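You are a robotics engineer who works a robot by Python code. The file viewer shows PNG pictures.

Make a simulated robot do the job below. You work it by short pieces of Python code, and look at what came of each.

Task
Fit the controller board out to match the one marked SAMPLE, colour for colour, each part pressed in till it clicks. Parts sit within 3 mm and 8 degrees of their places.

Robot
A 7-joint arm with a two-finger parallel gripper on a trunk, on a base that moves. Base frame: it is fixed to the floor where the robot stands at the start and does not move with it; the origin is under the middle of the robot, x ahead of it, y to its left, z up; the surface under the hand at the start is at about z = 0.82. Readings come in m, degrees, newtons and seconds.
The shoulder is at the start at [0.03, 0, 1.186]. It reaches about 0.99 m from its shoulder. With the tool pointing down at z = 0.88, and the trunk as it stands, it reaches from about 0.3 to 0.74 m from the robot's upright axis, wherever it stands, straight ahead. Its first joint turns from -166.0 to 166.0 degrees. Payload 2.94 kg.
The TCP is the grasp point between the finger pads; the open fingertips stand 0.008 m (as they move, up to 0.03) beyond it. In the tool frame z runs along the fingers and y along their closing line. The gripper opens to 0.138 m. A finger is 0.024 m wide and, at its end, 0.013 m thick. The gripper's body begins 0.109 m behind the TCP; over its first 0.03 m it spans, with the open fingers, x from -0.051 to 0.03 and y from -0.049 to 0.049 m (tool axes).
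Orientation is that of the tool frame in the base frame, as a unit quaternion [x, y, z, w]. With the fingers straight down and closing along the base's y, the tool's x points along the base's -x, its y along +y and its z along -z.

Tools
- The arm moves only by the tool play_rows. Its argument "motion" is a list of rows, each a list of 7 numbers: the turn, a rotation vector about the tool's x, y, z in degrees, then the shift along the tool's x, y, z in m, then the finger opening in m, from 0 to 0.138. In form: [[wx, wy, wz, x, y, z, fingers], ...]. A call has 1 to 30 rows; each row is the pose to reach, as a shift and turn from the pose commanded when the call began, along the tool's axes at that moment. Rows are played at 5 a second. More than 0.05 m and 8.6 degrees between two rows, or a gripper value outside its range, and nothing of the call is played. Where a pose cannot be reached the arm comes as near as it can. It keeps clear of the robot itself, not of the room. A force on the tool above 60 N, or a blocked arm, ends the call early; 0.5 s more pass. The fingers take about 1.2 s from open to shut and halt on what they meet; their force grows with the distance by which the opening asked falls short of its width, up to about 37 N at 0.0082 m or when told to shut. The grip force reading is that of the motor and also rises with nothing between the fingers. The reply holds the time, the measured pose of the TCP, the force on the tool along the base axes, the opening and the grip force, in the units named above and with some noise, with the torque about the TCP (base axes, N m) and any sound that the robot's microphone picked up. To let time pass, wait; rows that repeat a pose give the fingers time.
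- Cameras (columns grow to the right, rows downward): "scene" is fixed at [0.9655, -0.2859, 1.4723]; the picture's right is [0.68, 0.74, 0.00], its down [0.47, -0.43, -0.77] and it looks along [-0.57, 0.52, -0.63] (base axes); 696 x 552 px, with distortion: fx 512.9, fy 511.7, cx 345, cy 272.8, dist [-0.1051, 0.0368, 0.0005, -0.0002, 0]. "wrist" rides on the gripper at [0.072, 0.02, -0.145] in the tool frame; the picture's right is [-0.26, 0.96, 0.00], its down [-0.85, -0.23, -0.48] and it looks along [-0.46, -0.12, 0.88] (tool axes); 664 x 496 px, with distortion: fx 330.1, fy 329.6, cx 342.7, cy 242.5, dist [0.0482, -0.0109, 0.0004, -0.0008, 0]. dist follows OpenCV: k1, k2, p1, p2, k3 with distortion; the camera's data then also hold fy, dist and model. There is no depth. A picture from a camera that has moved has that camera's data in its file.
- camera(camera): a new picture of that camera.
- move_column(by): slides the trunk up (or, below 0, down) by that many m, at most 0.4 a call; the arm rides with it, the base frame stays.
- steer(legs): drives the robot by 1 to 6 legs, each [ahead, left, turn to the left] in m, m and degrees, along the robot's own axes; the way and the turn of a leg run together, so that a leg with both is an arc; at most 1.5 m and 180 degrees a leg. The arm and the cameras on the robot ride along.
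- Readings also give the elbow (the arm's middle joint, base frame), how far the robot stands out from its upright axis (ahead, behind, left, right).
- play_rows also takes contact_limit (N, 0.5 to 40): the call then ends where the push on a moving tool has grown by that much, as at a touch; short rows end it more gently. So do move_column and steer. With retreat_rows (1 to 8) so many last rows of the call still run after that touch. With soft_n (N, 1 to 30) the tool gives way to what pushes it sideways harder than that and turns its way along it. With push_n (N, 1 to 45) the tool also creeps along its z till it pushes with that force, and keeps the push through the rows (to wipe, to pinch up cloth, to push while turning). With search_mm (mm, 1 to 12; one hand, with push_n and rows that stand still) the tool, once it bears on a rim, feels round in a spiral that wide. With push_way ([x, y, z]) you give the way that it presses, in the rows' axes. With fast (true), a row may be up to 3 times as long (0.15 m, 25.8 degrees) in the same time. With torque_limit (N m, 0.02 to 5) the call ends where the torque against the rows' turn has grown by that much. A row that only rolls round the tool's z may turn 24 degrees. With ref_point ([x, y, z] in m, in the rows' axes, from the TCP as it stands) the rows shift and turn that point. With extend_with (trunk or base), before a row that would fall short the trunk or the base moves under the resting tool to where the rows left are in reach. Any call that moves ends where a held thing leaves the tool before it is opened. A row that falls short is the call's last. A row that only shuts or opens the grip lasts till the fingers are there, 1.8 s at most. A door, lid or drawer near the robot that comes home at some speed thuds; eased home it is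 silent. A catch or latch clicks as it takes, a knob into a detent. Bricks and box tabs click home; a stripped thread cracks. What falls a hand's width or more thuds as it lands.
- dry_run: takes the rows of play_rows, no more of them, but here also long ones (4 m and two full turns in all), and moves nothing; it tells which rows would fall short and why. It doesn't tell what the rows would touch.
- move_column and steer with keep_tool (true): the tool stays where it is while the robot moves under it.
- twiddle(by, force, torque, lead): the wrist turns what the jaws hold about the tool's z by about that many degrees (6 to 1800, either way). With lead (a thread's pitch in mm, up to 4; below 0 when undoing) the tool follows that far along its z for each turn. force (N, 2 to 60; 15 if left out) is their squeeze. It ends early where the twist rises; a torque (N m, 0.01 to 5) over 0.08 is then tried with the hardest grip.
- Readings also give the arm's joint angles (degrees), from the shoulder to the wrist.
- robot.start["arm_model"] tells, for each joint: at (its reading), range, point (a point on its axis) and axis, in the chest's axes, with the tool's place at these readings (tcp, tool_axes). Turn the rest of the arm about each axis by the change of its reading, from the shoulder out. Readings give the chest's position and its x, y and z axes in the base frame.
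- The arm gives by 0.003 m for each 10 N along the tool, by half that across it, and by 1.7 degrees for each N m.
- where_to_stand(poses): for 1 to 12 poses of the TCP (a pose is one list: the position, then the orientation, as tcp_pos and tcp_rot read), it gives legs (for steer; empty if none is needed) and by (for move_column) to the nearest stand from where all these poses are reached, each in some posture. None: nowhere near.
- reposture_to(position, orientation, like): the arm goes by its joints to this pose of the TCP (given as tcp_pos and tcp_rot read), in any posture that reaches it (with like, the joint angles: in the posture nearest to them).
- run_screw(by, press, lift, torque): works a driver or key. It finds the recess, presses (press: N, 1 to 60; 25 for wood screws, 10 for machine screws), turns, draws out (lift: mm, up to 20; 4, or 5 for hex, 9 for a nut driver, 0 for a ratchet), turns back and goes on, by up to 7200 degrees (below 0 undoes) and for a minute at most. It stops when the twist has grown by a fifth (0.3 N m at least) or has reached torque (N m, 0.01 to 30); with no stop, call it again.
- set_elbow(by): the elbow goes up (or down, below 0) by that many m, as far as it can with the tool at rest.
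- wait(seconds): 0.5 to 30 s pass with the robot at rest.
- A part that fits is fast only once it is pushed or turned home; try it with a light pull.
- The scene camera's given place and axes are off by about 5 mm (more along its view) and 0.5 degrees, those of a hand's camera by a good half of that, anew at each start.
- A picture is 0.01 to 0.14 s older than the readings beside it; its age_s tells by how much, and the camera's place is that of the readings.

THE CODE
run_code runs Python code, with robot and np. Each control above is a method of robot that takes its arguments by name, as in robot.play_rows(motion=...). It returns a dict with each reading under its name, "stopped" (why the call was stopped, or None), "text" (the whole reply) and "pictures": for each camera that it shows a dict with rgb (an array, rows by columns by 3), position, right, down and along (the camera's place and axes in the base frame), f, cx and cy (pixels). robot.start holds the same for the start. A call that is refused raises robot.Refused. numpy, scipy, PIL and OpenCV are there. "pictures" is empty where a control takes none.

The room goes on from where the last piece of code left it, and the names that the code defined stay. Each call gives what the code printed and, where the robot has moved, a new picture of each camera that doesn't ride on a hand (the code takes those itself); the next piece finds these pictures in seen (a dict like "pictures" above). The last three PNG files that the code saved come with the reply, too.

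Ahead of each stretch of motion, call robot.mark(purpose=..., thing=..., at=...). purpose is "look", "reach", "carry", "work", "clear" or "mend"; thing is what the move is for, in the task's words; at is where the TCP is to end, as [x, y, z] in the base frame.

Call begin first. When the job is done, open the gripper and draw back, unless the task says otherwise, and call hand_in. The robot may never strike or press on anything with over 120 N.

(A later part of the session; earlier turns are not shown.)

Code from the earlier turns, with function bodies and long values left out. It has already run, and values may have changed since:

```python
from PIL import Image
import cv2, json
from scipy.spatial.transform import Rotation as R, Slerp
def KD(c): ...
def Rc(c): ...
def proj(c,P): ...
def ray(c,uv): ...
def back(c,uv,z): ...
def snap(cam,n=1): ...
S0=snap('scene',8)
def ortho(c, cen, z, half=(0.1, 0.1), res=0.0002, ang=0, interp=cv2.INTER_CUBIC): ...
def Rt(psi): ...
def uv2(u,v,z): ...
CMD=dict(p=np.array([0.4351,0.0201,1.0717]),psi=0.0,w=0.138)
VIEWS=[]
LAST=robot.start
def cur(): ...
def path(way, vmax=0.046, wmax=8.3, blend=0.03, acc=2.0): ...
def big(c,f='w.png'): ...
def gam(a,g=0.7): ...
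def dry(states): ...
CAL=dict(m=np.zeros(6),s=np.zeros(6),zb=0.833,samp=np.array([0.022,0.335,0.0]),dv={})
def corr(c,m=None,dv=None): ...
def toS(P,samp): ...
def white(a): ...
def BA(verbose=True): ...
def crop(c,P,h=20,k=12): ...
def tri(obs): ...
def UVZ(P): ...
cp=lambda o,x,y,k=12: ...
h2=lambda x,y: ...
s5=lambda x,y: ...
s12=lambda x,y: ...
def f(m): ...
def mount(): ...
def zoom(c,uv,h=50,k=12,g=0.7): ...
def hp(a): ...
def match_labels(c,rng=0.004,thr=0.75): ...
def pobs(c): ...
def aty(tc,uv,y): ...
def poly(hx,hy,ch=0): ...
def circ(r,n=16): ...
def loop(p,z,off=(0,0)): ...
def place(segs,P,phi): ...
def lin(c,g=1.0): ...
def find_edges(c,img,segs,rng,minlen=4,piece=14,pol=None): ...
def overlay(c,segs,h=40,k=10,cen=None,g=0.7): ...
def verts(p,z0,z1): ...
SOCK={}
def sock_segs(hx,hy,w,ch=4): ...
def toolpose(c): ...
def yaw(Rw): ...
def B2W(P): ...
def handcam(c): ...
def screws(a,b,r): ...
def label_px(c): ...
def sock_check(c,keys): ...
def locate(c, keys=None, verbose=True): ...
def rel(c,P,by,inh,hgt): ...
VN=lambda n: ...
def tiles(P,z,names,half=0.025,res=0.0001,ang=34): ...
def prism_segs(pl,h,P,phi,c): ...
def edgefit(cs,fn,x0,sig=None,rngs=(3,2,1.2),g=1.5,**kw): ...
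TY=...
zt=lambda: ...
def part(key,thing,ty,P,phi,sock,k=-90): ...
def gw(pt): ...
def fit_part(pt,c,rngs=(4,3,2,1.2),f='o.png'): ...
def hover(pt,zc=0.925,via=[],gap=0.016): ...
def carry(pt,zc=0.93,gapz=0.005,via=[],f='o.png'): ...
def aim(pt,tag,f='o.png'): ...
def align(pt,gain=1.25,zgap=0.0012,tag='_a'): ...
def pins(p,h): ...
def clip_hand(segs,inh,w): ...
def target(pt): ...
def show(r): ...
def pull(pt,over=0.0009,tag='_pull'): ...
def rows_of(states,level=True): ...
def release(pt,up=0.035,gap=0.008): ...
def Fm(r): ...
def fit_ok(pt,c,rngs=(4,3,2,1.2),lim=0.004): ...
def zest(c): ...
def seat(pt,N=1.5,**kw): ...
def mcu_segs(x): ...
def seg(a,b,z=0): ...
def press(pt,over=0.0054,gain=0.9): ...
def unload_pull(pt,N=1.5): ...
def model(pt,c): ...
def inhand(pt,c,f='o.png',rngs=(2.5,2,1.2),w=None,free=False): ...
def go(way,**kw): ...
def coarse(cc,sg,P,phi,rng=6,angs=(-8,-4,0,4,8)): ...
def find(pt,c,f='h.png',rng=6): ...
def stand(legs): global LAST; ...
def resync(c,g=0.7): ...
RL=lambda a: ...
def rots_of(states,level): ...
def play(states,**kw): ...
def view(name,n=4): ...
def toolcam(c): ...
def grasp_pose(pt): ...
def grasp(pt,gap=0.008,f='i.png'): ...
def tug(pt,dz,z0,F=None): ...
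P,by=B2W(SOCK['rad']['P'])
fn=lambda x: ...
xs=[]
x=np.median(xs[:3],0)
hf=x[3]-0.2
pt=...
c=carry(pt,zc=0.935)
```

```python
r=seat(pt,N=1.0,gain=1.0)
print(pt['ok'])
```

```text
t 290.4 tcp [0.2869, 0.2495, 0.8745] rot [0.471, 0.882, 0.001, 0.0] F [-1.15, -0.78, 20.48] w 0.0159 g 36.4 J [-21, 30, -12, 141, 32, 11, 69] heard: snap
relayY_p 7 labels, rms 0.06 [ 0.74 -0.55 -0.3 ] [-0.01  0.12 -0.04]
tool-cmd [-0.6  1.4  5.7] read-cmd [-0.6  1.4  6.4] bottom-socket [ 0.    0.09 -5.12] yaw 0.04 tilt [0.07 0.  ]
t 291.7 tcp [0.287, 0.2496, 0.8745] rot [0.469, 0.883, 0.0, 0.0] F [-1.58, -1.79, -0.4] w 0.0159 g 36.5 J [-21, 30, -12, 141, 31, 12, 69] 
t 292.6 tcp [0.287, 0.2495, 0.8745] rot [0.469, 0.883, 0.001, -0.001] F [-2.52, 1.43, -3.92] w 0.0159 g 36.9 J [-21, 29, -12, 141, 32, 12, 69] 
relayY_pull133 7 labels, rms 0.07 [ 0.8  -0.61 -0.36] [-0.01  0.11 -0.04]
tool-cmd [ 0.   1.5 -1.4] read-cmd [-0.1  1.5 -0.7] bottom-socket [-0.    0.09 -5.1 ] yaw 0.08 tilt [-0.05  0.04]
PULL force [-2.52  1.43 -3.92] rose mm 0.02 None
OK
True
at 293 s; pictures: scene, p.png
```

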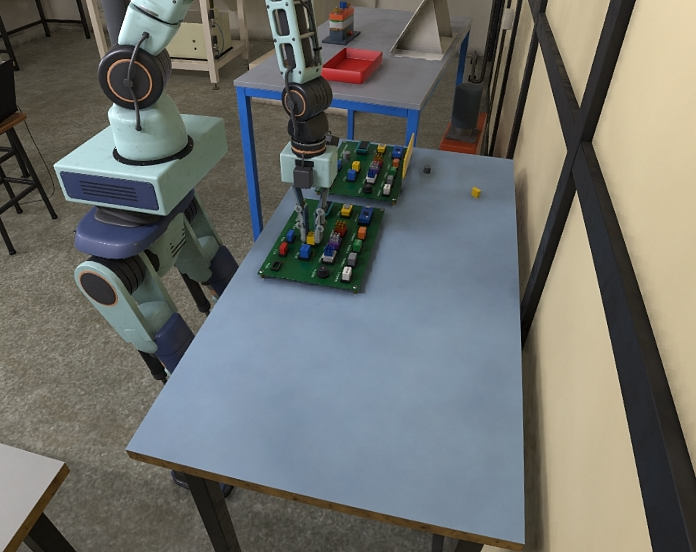

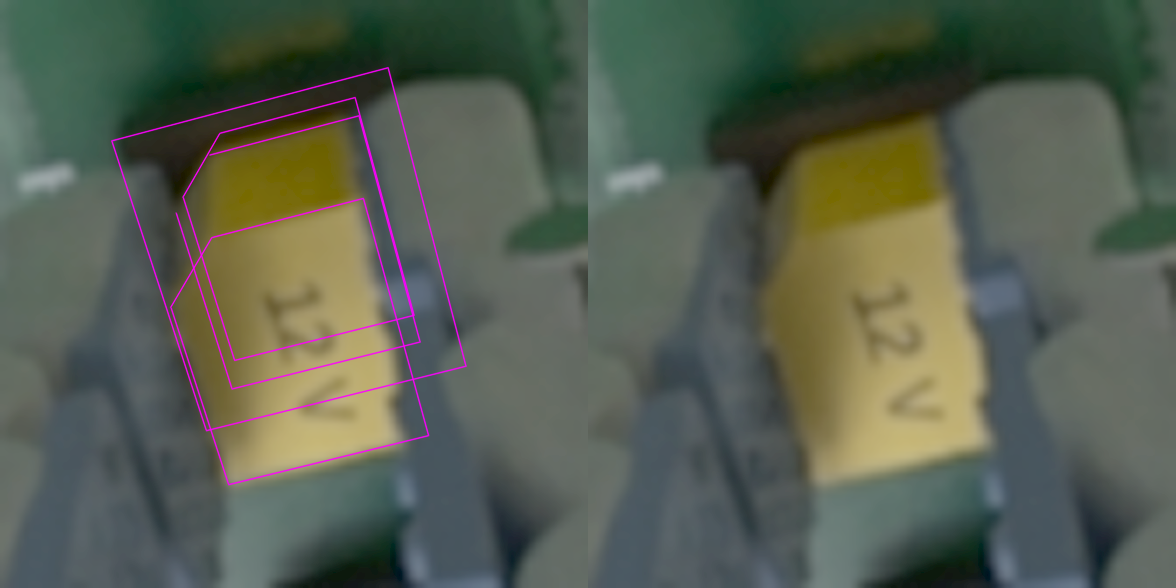

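```python
release(pt,up=0.06)
import inspect
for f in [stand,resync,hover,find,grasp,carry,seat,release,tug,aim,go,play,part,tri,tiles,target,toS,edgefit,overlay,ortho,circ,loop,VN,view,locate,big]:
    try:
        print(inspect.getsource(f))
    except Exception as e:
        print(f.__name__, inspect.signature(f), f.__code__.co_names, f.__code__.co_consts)
print(TY); print(SOCK); print(CMD)
```

```text
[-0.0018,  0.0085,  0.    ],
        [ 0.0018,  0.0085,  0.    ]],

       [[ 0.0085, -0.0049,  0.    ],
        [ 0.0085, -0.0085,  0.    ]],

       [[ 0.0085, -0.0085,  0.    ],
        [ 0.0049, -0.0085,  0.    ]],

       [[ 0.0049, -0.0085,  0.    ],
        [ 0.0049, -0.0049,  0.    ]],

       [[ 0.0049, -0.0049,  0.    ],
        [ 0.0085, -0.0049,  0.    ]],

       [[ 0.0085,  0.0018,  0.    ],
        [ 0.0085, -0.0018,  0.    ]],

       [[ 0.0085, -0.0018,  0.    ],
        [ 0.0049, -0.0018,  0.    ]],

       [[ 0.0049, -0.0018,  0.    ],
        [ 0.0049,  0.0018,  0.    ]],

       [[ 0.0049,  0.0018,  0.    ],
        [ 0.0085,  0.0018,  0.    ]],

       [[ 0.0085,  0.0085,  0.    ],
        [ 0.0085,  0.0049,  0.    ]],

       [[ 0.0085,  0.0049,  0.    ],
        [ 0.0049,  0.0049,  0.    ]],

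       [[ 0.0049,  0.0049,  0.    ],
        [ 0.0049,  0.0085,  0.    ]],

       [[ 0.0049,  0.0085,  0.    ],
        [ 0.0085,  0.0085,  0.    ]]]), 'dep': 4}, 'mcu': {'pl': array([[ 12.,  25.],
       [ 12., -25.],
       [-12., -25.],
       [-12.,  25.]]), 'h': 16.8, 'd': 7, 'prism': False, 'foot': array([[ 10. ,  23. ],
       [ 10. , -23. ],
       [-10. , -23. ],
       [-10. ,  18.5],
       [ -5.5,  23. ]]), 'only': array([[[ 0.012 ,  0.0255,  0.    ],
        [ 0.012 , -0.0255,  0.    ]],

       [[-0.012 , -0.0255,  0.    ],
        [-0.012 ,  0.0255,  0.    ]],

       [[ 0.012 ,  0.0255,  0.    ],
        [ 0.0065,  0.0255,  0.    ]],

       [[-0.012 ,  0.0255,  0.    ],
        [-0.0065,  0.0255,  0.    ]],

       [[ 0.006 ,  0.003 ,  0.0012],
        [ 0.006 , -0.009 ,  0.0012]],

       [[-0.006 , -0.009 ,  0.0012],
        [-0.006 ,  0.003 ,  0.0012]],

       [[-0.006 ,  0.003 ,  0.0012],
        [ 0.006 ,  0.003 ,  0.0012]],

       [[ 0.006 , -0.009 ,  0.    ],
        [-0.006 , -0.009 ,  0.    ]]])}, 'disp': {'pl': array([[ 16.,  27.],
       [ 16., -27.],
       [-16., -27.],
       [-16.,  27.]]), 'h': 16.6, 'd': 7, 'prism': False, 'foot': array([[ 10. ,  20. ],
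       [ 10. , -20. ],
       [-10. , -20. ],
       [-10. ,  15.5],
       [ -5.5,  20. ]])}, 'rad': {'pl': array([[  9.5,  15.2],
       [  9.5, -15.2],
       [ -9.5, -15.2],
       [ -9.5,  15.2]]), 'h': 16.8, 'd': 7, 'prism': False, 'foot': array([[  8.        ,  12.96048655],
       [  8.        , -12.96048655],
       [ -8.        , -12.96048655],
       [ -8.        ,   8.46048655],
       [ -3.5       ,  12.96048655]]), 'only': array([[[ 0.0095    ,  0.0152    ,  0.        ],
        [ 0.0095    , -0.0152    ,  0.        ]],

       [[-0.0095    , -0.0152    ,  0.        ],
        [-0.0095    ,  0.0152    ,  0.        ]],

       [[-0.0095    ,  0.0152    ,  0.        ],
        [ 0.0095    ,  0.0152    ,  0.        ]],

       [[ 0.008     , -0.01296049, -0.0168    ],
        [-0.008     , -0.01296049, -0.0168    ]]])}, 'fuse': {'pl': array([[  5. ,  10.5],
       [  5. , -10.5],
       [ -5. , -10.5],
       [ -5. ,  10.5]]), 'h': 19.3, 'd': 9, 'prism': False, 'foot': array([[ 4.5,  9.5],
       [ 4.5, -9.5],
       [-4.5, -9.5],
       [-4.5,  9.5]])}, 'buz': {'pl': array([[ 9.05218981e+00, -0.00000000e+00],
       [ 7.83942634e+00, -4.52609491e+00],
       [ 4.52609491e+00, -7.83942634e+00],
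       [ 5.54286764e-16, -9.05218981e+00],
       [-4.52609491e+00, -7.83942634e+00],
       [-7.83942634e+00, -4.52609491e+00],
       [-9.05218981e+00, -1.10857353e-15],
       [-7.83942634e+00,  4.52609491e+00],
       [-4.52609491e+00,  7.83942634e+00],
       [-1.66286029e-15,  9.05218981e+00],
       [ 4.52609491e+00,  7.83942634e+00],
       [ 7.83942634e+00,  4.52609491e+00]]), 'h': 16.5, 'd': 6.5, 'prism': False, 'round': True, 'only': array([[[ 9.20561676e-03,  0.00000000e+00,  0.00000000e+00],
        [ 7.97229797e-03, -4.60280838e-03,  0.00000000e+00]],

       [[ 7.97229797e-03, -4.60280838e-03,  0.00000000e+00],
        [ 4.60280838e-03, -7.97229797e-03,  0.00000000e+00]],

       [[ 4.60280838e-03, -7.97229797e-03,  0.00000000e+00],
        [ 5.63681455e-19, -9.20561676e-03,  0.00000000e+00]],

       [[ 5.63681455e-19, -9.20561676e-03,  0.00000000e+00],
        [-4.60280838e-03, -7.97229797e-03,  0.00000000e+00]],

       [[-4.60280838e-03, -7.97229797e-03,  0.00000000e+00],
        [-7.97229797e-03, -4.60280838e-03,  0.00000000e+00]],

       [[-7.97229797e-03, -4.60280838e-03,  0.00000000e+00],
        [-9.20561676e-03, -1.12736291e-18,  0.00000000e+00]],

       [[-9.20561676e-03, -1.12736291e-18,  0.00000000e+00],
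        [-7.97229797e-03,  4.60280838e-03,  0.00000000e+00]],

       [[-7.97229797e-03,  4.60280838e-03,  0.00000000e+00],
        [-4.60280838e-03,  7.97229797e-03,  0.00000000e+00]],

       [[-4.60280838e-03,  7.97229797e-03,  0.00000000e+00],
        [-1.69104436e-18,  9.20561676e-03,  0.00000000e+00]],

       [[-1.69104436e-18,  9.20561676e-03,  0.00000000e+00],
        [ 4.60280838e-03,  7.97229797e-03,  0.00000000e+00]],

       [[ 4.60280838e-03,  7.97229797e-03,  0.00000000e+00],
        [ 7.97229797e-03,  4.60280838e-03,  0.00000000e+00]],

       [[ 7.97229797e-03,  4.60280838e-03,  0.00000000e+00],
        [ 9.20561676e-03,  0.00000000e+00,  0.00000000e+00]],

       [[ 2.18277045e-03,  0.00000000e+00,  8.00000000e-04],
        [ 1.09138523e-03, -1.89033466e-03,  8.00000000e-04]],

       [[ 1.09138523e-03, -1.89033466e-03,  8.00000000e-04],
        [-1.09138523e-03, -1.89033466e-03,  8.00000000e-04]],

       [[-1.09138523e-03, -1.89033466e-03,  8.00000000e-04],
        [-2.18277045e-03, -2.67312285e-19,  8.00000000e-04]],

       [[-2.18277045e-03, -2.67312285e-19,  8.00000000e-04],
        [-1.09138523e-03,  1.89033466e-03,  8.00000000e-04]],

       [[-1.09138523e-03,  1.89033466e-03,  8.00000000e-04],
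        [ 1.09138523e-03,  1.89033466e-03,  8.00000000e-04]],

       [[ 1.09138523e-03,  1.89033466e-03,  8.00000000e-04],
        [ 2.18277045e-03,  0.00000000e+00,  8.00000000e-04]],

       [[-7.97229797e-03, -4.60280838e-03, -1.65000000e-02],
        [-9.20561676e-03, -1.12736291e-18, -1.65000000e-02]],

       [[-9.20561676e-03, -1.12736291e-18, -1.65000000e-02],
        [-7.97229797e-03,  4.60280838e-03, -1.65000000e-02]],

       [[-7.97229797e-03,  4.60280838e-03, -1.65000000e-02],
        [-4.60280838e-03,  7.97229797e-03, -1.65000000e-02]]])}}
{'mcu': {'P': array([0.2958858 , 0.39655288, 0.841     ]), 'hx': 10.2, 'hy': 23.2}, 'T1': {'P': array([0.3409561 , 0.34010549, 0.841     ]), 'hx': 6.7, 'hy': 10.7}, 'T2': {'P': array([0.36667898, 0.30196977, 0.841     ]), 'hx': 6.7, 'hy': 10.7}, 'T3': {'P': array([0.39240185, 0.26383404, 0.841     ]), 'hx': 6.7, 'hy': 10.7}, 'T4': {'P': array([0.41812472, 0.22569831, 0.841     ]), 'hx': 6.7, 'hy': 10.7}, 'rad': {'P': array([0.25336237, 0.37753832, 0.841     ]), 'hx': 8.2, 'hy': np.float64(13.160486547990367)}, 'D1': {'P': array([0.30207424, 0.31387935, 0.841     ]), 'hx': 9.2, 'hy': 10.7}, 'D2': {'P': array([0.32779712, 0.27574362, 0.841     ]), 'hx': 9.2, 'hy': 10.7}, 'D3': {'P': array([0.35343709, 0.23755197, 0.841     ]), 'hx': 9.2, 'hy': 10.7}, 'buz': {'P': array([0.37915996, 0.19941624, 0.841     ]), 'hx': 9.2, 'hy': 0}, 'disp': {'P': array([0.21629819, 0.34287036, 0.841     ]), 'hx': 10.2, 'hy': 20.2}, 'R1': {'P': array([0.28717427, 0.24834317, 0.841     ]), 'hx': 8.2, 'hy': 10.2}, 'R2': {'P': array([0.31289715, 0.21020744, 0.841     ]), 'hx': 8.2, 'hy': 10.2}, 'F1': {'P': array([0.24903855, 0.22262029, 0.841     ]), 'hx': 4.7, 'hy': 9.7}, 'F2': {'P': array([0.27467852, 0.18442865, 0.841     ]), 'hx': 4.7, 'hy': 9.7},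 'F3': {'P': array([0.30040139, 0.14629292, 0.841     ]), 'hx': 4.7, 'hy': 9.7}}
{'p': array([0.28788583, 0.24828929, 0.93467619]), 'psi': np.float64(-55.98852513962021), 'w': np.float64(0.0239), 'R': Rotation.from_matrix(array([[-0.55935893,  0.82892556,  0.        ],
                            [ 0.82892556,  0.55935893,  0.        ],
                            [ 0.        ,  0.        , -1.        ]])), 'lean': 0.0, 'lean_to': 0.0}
at 295 s; pictures: scene
```

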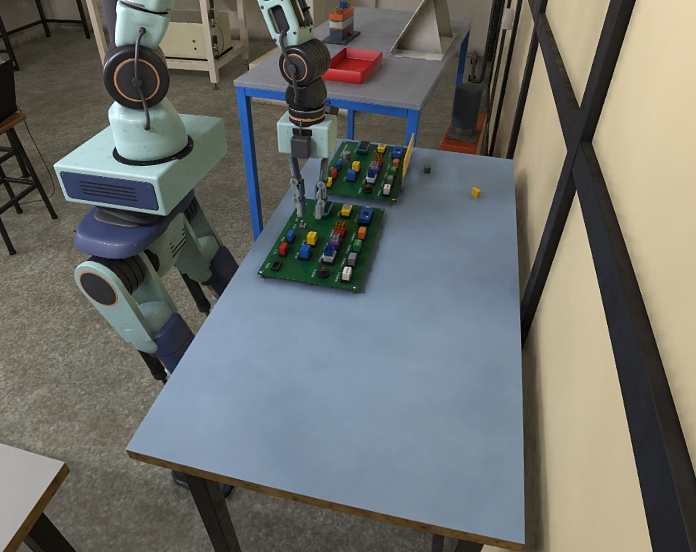

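```python
def bestviews(P,n=8,maxd=0.6):
    out=[]
    for c in VIEWS:
        cc=corr(c); d=P-cc['position']
        if d@np.array(cc['along'])<=0.05: continue
        if np.degrees(np.arccos(d@np.array(cc['along'])/np.linalg.norm(d)))>52: continue
        uv=proj(cc,P)
        if 15<uv[0]<650 and 15<uv[1]<480: out.append((round(float(np.linalg.norm(d)),3),c['name'],uv.round(0).tolist(),round(float(np.degrees(np.arcsin(-d[2]/np.linalg.norm(d)))))))
    return sorted(out)
Pk=uv2(0.5725,0.4445,0.835); Pp=uv2(0.342,0.097,0.855); Ps=toS(Pp,CAL['samp'])
for P in (Pk,Pp,Ps):
    print(UVZ(P)); print(bestviews(P)); print()
```

```text
[0.5725 0.4445 0.835 ]
[(0.199, 'relayY_c', [538.0, 128.0], 59), (0.199, 'relayY_g', [538.0, 128.0], 59), (0.224, 'relayY_h', [509.0, 114.0], 64), (0.261, 'hsS_c', [609.0, 290.0], 39), (0.261, 'hsS_g', [609.0, 290.0], 39), (0.277, 'hsS_h', [581.0, 263.0], 44), (0.367, 'sample', [362.0, 317.0], 49), (0.414, 'mcu_p', [312.0, 478.0], 26), (0.414, 'mcu_pull57', [312.0, 478.0], 26), (0.414, 'mcu_pull58', [312.0, 478.0], 26), (0.414, 'mcu_pull59', [312.0, 478.0], 26), (0.418, 'mcu_s', [313.0, 462.0], 28), (0.418, 'mcu_s2', [313.0, 462.0], 28), (0.428, 'rad_s', [270.0, 467.0], 27), (0.428, 'rad_s2', [270.0, 467.0], 27)]

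[0.342 0.097 0.855]
[(0.165, 'fuseB_p', [333.0, 108.0], 84), (0.165, 'fuseB_pull75', [333.0, 108.0], 84), (0.174, 'fuseB_s', [330.0, 108.0], 83), (0.174, 'relayY_p', [241.0, 137.0], 71), (0.174, 'relayY_pull133', [241.0, 136.0], 71), (0.176, 'relayB_p', [194.0, 24.0], 70), (0.176, 'relayB_pull64', [194.0, 24.0], 70), (0.183, 'relayY_s', [247.0, 135.0], 72), (0.186, 'relayB_s', [204.0, 26.0], 71), (0.203, 'drvR_p', [191.0, 243.0], 53), (0.203, 'drvR_pull', [191.0, 245.0], 52), (0.209, 'drvR_a', [196.0, 239.0], 54), (0.21, 'drvR_s', [194.0, 236.0], 55), (0.211, 'hsG_m2', [198.0, 235.0], 55), (0.211, 'hsG_m4', [198.0, 235.0], 55), (0.211, 'hsG_m6', [198.0, 235.0], 55), (0.211, 'hsG_m7', [198.0, 235.0], 55), (0.211, 'hsG_m8', [198.0, 235.0], 55), (0.211, 'hsG_m9', [198.0, 235.0], 55), (0.212, 'hsG_p', [198.0, 235.0], 54), (0.212, 'hsG_pull', [198.0, 235.0], 55), (0.212, 'hsG_pull1', [197.0, 233.0], 55), (0.212, 'hsG_pull3', [200.0, 233.0], 55), (0.213, 'drvP_p', [506.0, 257.0], 50), (0.214, 'drvP_pull100', [505.0, 256.0], 50), (0.214, 'hsG_pull', [200.0, 233.0], 55), (0.216, 'hsG_a2', [200.0, 232.0], 55), (0.216, 'hsG_m5', [202.0, 229.0], 56), (0.217, 'hsG_a', [200.0, 231.0], 55), (0.217, 'hsG_m1', [200.0, 228.0], 56), (0.218, 'disp_p', [323.0, 319.0], 48), (0.218, 'disp_pull87', [323.0, 319.0], 49), (0.218, 'hsG_m3', [202.0, 230.0], 56), (0.218, 'hsG_s', [200.0, 230.0], 56), (0.221, 'drvP_s', [500.0, 243.0], 52), (0.221, 'hsS_m3', [498.0, 245.0], 52), (0.221, 'hsS_p', [498.0, 245.0], 52), (0.221, 'hsS_pull106', [498.0, 246.0], 52), (0.221, 'hsS_pull107', [498.0, 245.0], 52), (0.222, 'hsS_m2', [498.0, 245.0], 52), (0.222, 'hsS_m4', [498.0, 245.0], 52), (0.222, 'hsS_pull108', [497.0, 244.0], 52), (0.226, 'disp_s', [325.0, 309.0], 50), (0.227, 'hsS_s', [492.0, 238.0], 53), (0.228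, 'hsS_m1', [493.0, 239.0], 53), (0.231, 'termO_p', [114.0, 262.0], 45), (0.231, 'termO_pull93', [114.0, 262.0], 45), (0.232, 'termG_p', [595.0, 239.0], 45), (0.233, 'termG_pull', [595.0, 239.0], 45), (0.233, 'termG_pull41', [595.0, 239.0], 45), (0.238, 'termO_s', [125.0, 253.0], 47), (0.239, 'termG_s', [584.0, 230.0], 46), (0.241, 'drvW_p', [508.0, 314.0], 43), (0.241, 'drvW_pull46', [508.0, 314.0], 43), (0.248, 'drvW_s', [502.0, 303.0], 44), (0.248, 'hsB_p', [501.0, 303.0], 45), (0.249, 'hsB_pull51', [501.0, 303.0], 45), (0.254, 'hsB_s', [497.0, 292.0], 46), (0.268, 'board', [352.0, 105.0], 84), (0.277, 'stand94', [163.0, 217.0], 54), (0.341, 'hsB_c', [614.0, 440.0], 25), (0.352, 'hsB_h', [607.0, 392.0], 29)]

[0.3622 0.4262 0.855 ]
[(0.259, 'sample', [375.0, 110.0], 81), (0.364, 'rad_p', [486.0, 459.0], 27), (0.364, 'rad_pull126', [486.0, 459.0], 27), (0.364, 'rad_pull127', [486.0, 459.0], 27), (0.371, 'rad_s', [481.0, 441.0], 29), (0.371, 'rad_s2', [481.0, 441.0], 29), (0.38, 'mcu_p', [541.0, 458.0], 25), (0.38, 'mcu_pull57', [541.0, 458.0], 25), (0.38, 'mcu_pull58', [541.0, 458.0], 25), (0.38, 'mcu_pull59', [541.0, 458.0], 25), (0.384, 'mcu_s', [532.0, 439.0], 27), (0.384, 'mcu_s2', [532.0, 439.0], 27)]
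at 295 s; pictures: none, as the robot has not moved
```

```python
def mosaic(items,h=28,k=8,cols=3,f='m.png',segs=None,g=0.7):
    ims=[]; O={}
    for n,P in items:
        c=corr(S0 if n=='S' else VN(n)); uv=proj(c,P)
        if segs is None: im,o=zoom(c,uv,h,k,g)
        else: im=overlay(c,segs,h,k,uv,g); o=np.round(uv).astype(int)-h
        im=np.ascontiguousarray(im); cv2.putText(im,n,(5,18),0,0.6,(255,255,255),1); ims.append(im); O[n]=o
    while len(ims)%cols: ims.append(ims[0]*0)
    Image.fromarray(np.vstack([np.hstack(ims[i:i+cols]) for i in range(0,len(ims),cols)])).save(f); return O
print(mosaic([(n,Pk-[0,0,0.004]) for n in('relayY_c','relayY_h','hsS_c','hsS_h','sample','mcu_s')],f='a.png'))
print(mosaic([(n,Pp) for n in('fuseB_s','relayY_p','drvR_s','disp_s','termG_s','drvW_p')],f='b.png',h=32,k=7))
print(mosaic([(n,Ps) for n in('sample','rad_p','rad_s','mcu_p','mcu_s','S')],f='c.png'))
```

```text
{'relayY_c': array([506,  98]), 'relayY_h': array([478,  85]), 'hsS_c': array([576, 258]), 'hsS_h': array([549, 232]), 'sample': array([333, 287]), 'mcu_s': array([285, 430])}
{'fuseB_s': array([298,  76]), 'relayY_p': array([209, 105]), 'drvR_s': array([162, 204]), 'disp_s': array([293, 277]), 'termG_s': array([552, 198]), 'drvW_p': array([476, 282])}
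{'sample': array([347,  82]), 'rad_p': array([458, 431]), 'rad_s': array([453, 413]), 'mcu_p': array([513, 430]), 'mcu_s': array([504, 411]), 'S': array([319, 127])}
at 295 s; pictures: a.png, b.png, c.png
```

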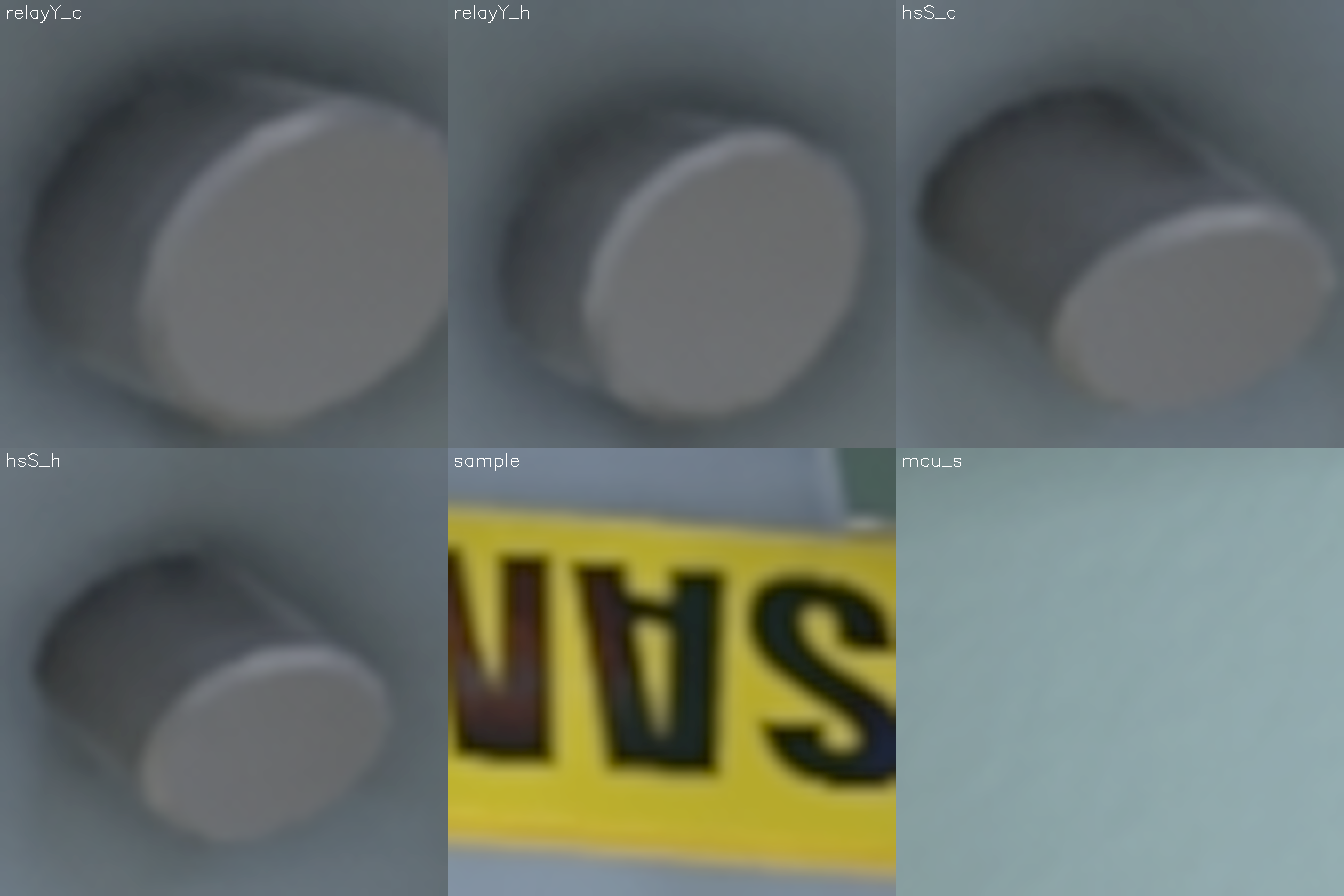

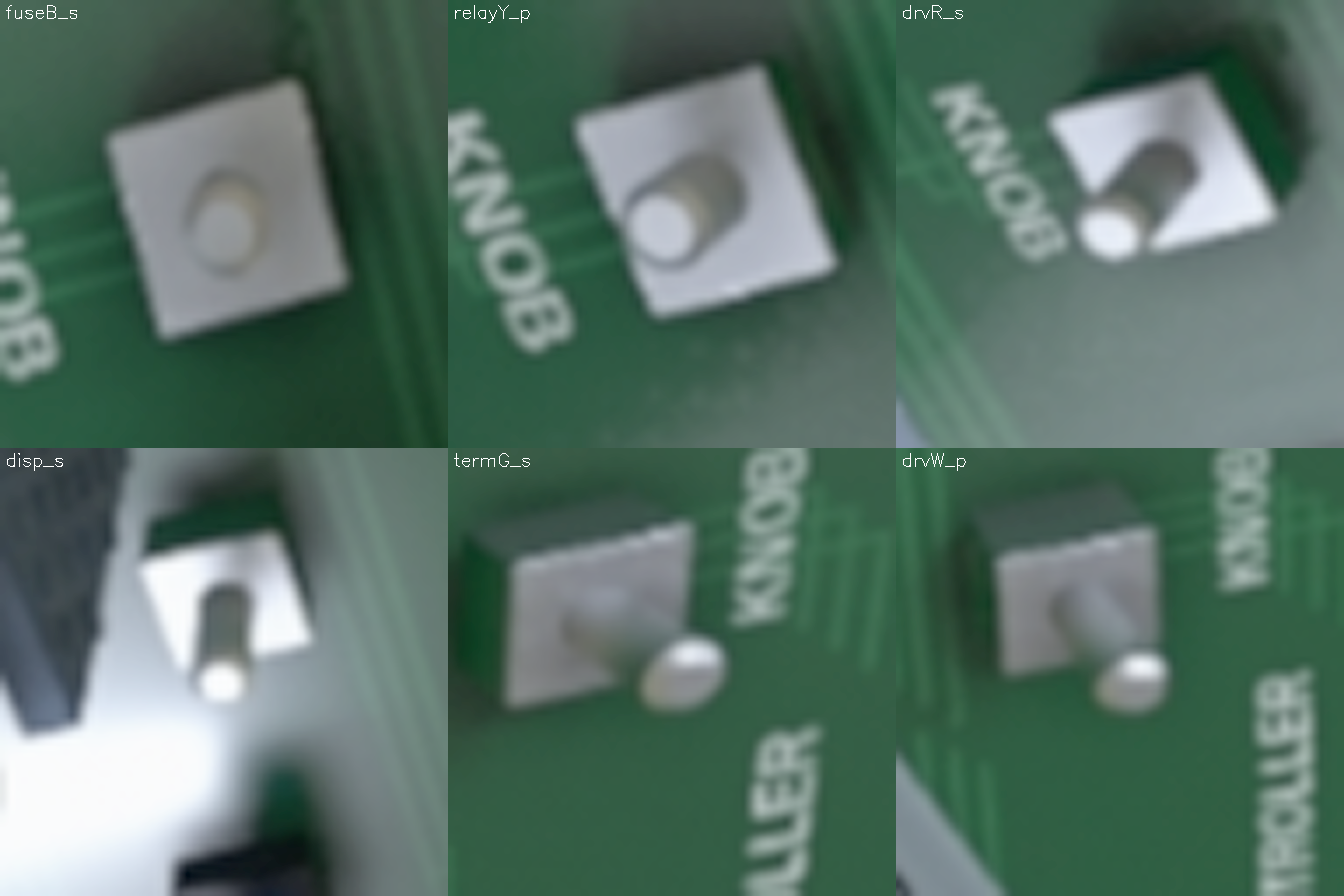

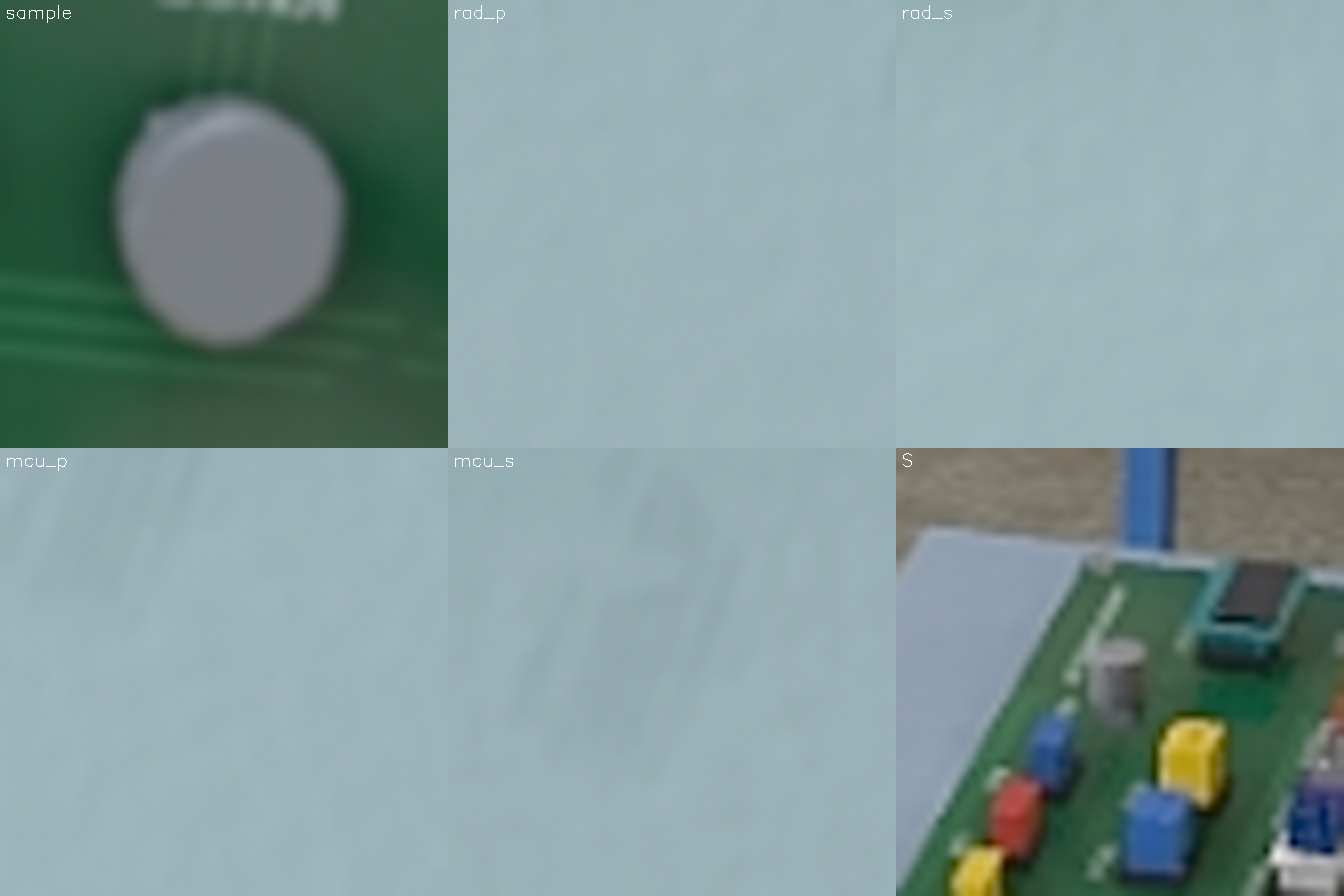

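```python
O={'fuseB_s':(298,76),'relayY_p':(209,105),'drvR_s':(162,204),'disp_s':(293,277),'termG_s':(552,198),'drvW_p':(476,282)}
names=list(O)
def px(n,x,y,k=7): return np.array(O[n])+(np.array([x%448,y%448])+.5)/k-.5
top={'fuseB_s':(221,231),'relayY_p':(661,225),'drvR_s':(1109,233),'disp_s':(222,682),'termG_s':(686,676),'drvW_p':(1134,683)}
Pt,res=tri([(VN(n),px(n,*top[n])) for n in names]); print(UVZ(Pt),(Pt[2]-CAL['zb'])*1e3,res)
cs=[corr(VN(n)) for n in names]
def fnp(x):
    sq=np.array([[1,1],[1,-1],[-1,-1],[-1,1]])*x[3]
    return place(loop(sq,0),np.r_[Pt[:2],CAL['zb']]+x[:3]*1e-3,34)
x,q=edgefit(cs,fnp,[0,0,7,7],sig=[2,2,2,2],rngs=(3,2,1.2),minlen=3); print(x,q, UVZ(np.r_[Pt[:2],CAL['zb']]+x[:3]*1e-3)); POT=np.r_[Pt[:2],CAL['zb']]+x[:3]*1e-3
mosaic([(n,Pp) for n in names],f='b.png',h=32,k=7,segs=np.r_[fnp(x),place(loop(circ(2,12),0),np.r_[POT[:2],Pt[2]],0),place(loop(circ(3,12),0),POT,0)])
O={'relayY_c':(506,98),'relayY_h':(478,85),'hsS_c':(576,258),'hsS_h':(549,232)}
top={'relayY_c':(315,265),'relayY_h':(733,280),'hsS_c':(1197,318),'hsS_h':(268,755)}
Pk,res=tri([(VN(n),px(n,*top[n],k=8)) for n in O]); print(UVZ(Pk),(Pk[2]-zt())*1e3,res)
for n in O:
    c=corr(VN(n)); print(n,len(VN(n)['obs']))
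mosaic([(n,Pk-[0,0,0.006]) for n in O],f='a.png',h=32,k=8,cols=2,segs=np.r_[place(loop(circ(8.2,16),0),Pk,0),place(loop(circ(9,16),0),np.r_[Pk[:2],zt()],0)])
```

```text
[0.3415 0.097  0.856 ] 19.41656905055067 [array([0.25, 0.26]), array([0.29, 0.44]), array([ 0.37, -0.28]), array([-0.26, -0.27]), array([0.22, 0.03]), array([0.32, 0.28])]
[0.02522429 0.05219301 7.72799973 7.03774997] (40, 0.08, 1.49) [0.3416 0.097  0.8443]
[0.5741 0.4464 0.8388] 16.03746731461886 [array([-0.7 ,  2.56]), array([ 0.67, -0.9 ]), array([-0.86, -0.52]), array([ 1.32, -0.53])]
relayY_c 0
relayY_h 0
hsS_c 0
hsS_h 0
at 295 s; pictures: b.png, a.png
```

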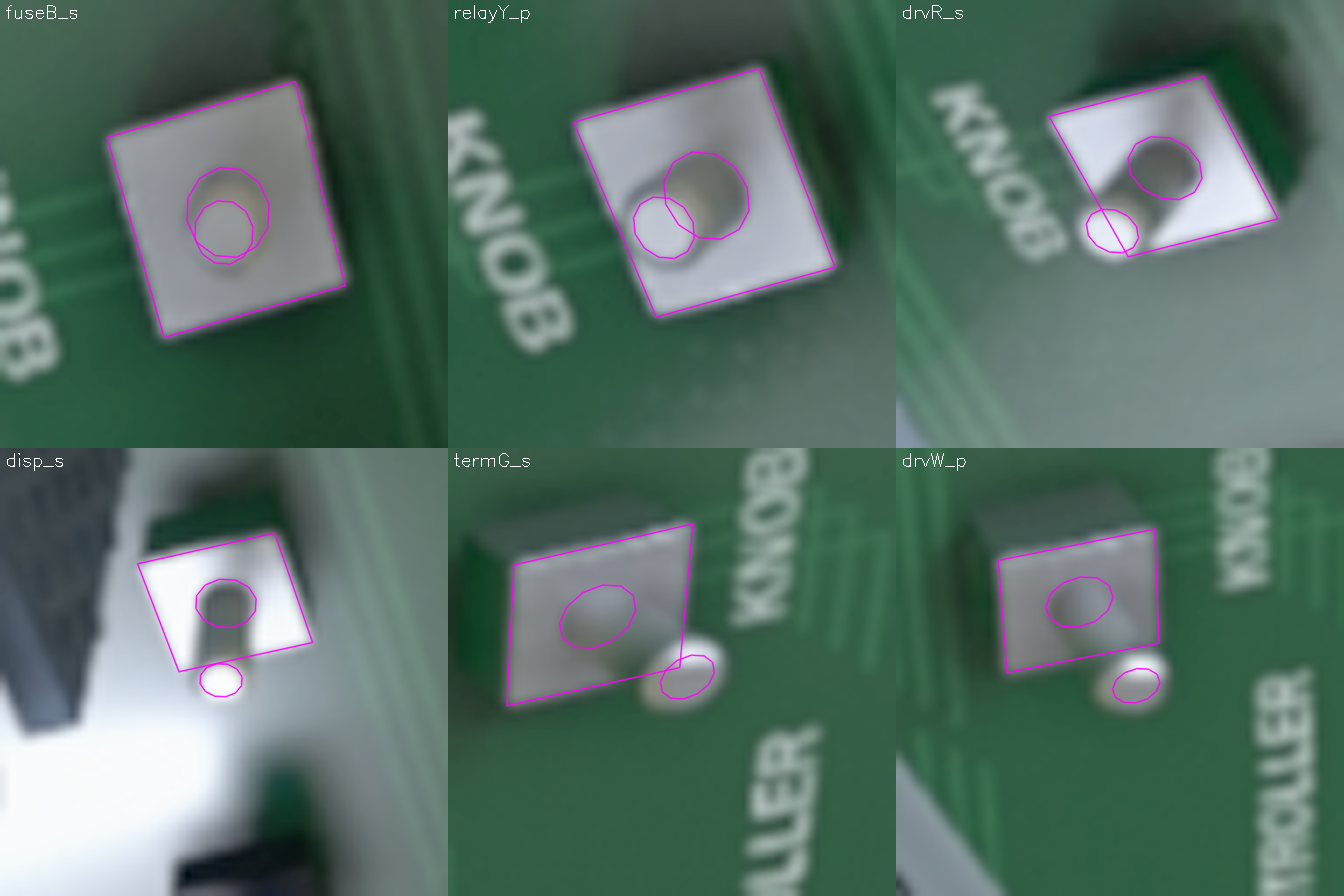

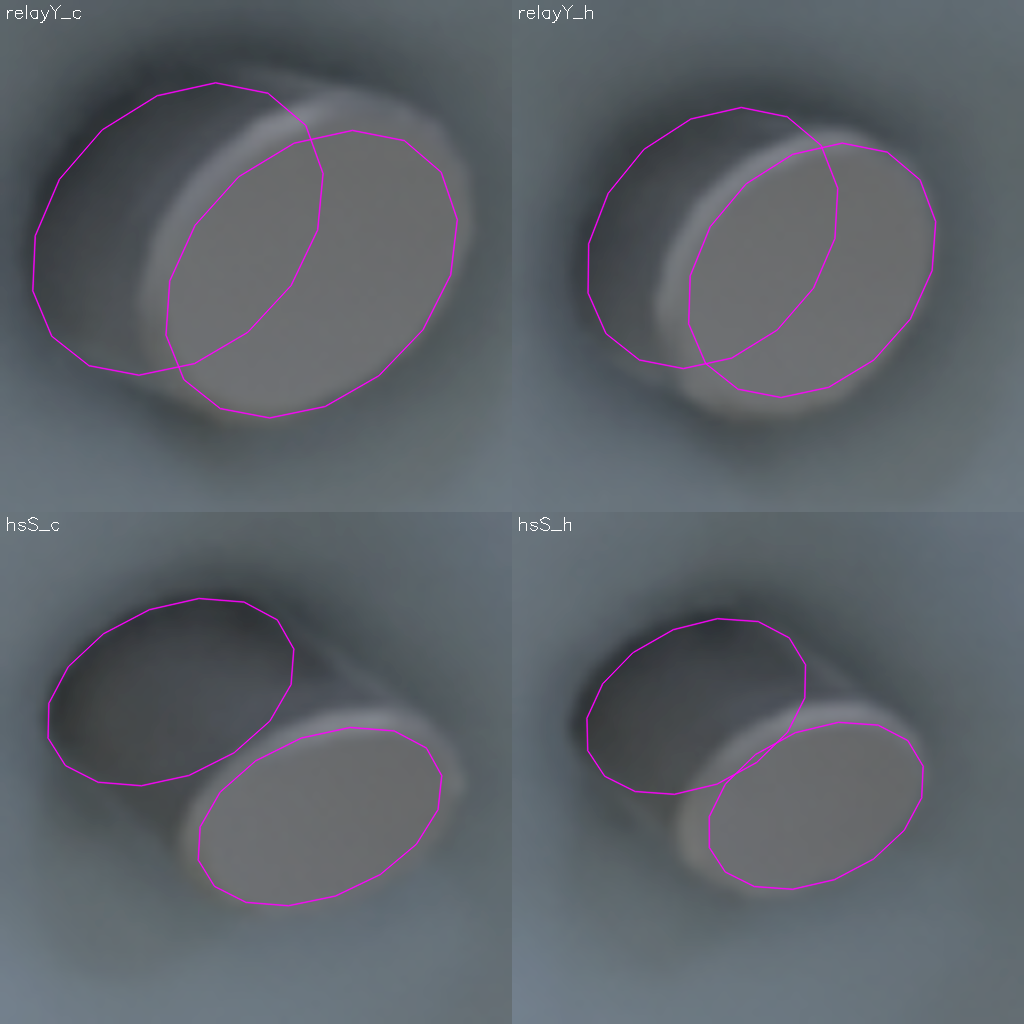

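```python
pt=part('fuseY','yellow fuse','fuse',uv2(0.704,0.3524,0),82,'F3',k=-90)
robot.mark(purpose='reach',thing=pt['thing'],at=[float(a) for a in grasp_pose(pt)])
def ride(legs):
    global LAST
    r=robot.steer(legs=legs); LAST=r; print(r['text'])
    c=view('stand%d'%len(VIEWS),4); locate(c); p,Rw=toolpose(c); print('before',CMD['p'].round(4),CMD['psi'],'seen',p.round(4),yaw(Rw))
    Rm=R.from_quat([Rw.as_quat(),r['tcp_rot']]).mean()
    CMD.update(p=(p+np.array(r['tcp_pos']))/2,R=Rm,psi=CMD['psi']+(yaw(Rm)-CMD['psi']+180)%360-180); c['cmd']=cur()
    x,y,h=r['robot x, y, heading']; print('shoulder',UVZ([x+0.03*np.cos(np.radians(h)),y+0.03*np.sin(np.radians(h)),0])); return c
c=ride([[-0.03,0.20,0]]); big(c); print(UVZ(CMD['p']))
```

```text
time: 297.1
tcp_pos: [0.1505, 0.3987, 0.934]
tcp_rot: [0.467, 0.884, 0.0, -0.001]
force: [-1.2, -0.3, -0.1]
ft_torque: [0.0, 0.0, -0.01]
width: 0.024
grip_force: 0.1
joint angles: [-33.7, 18.8, -26.0, 141.9, 21.5, 22.6, 78.3]
elbow: [0.0064, 0.3258, 1.5171]
trunk travel left (down, up): [-0.406, 0.047]
robot x, y, heading: [-0.0917, 0.1817, 33.8]
stands out: [0.37, 0.283, 0.283, 0.283]
chest position: [-0.0901, 0.1796, 1.1873]
chest axes: [[0.8321, 0.5547, 0.0001], [-0.5547, 0.8321, 0.0003], [0.0001, -0.0003, 1.0]]
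stand134 13 labels, rms 0.08 [-0.09 -0.72  0.87] [-0.13 -0.05  0.02]
before [0.2879 0.2483 0.9347] -55.98852513962021 seen [0.1503 0.3997 0.9339] -55.70979634413546
shoulder [0.0556 0.2018 0.    ]
[0.3479 0.2468 0.9339]
at 297 s; pictures: scene, w.png
```

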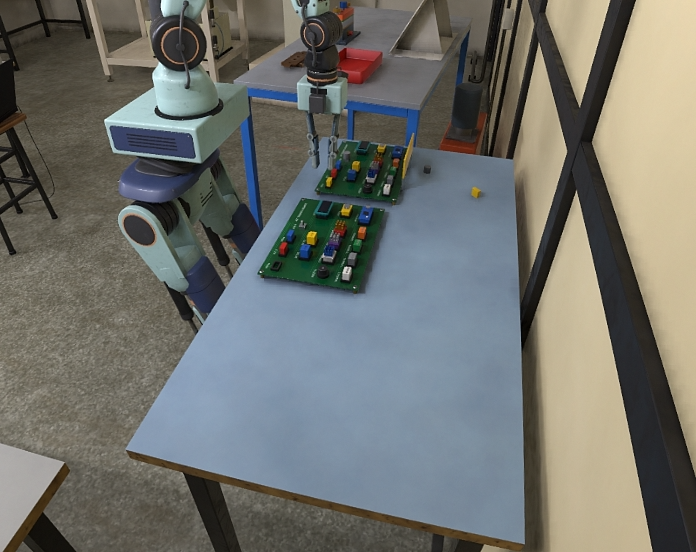

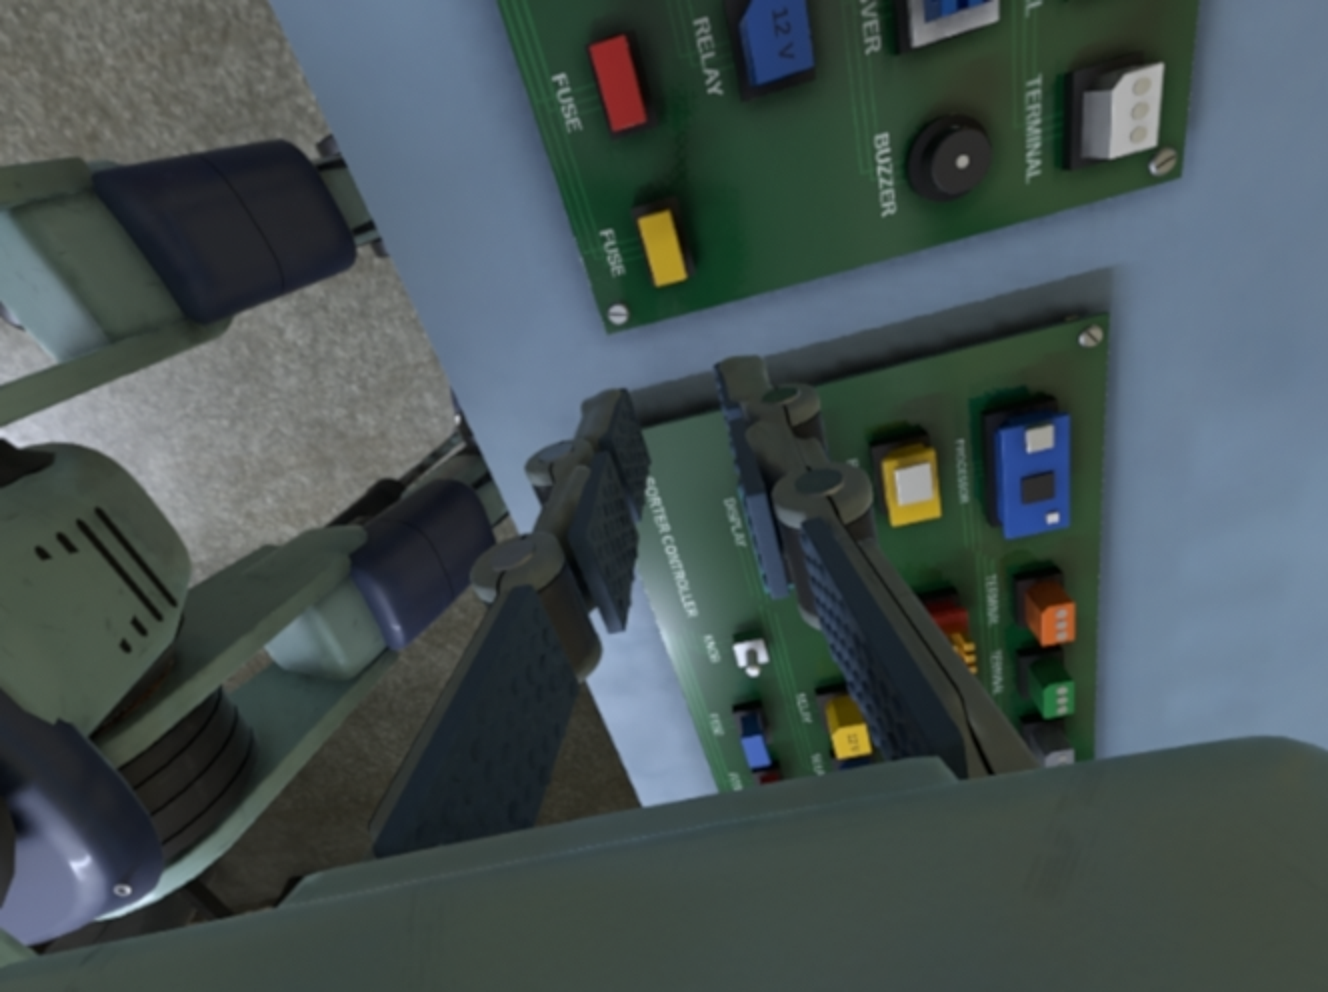

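```python
c=hover(pt,zc=0.93,via=[np.r_[uv2(0.47,0.27,0.965),-40,0.026],np.r_[uv2(0.57,0.30,0.965),-26,0.026]])
print('tool-cmd',(toolpose(c)[0]-CMD['p'])*1e3,'yaw',yaw(toolpose(c)[1]),CMD['psi'])
find(pt,c,rng=5); big(c)
```

```text
t 299.9 tcp [0.3867, 0.6869, 0.8856] rot [0.072, 0.997, 0.0, 0.0] F [-0.3, -0.4, -0.8] w 0.0268 g 0.0 J [-19, 67, -12, 52, 13, 62, 50] 
tool-cmd [-1.13140503  2.6158685  -1.58766689] yaw -8.114057924917422 -8.0
fuseY [0.7036 0.3559 0.8421] [ 0.22  0.24 77.63] (7, 0.19, 1.15)
at 300 s; pictures: scene, h.png, w.png
```

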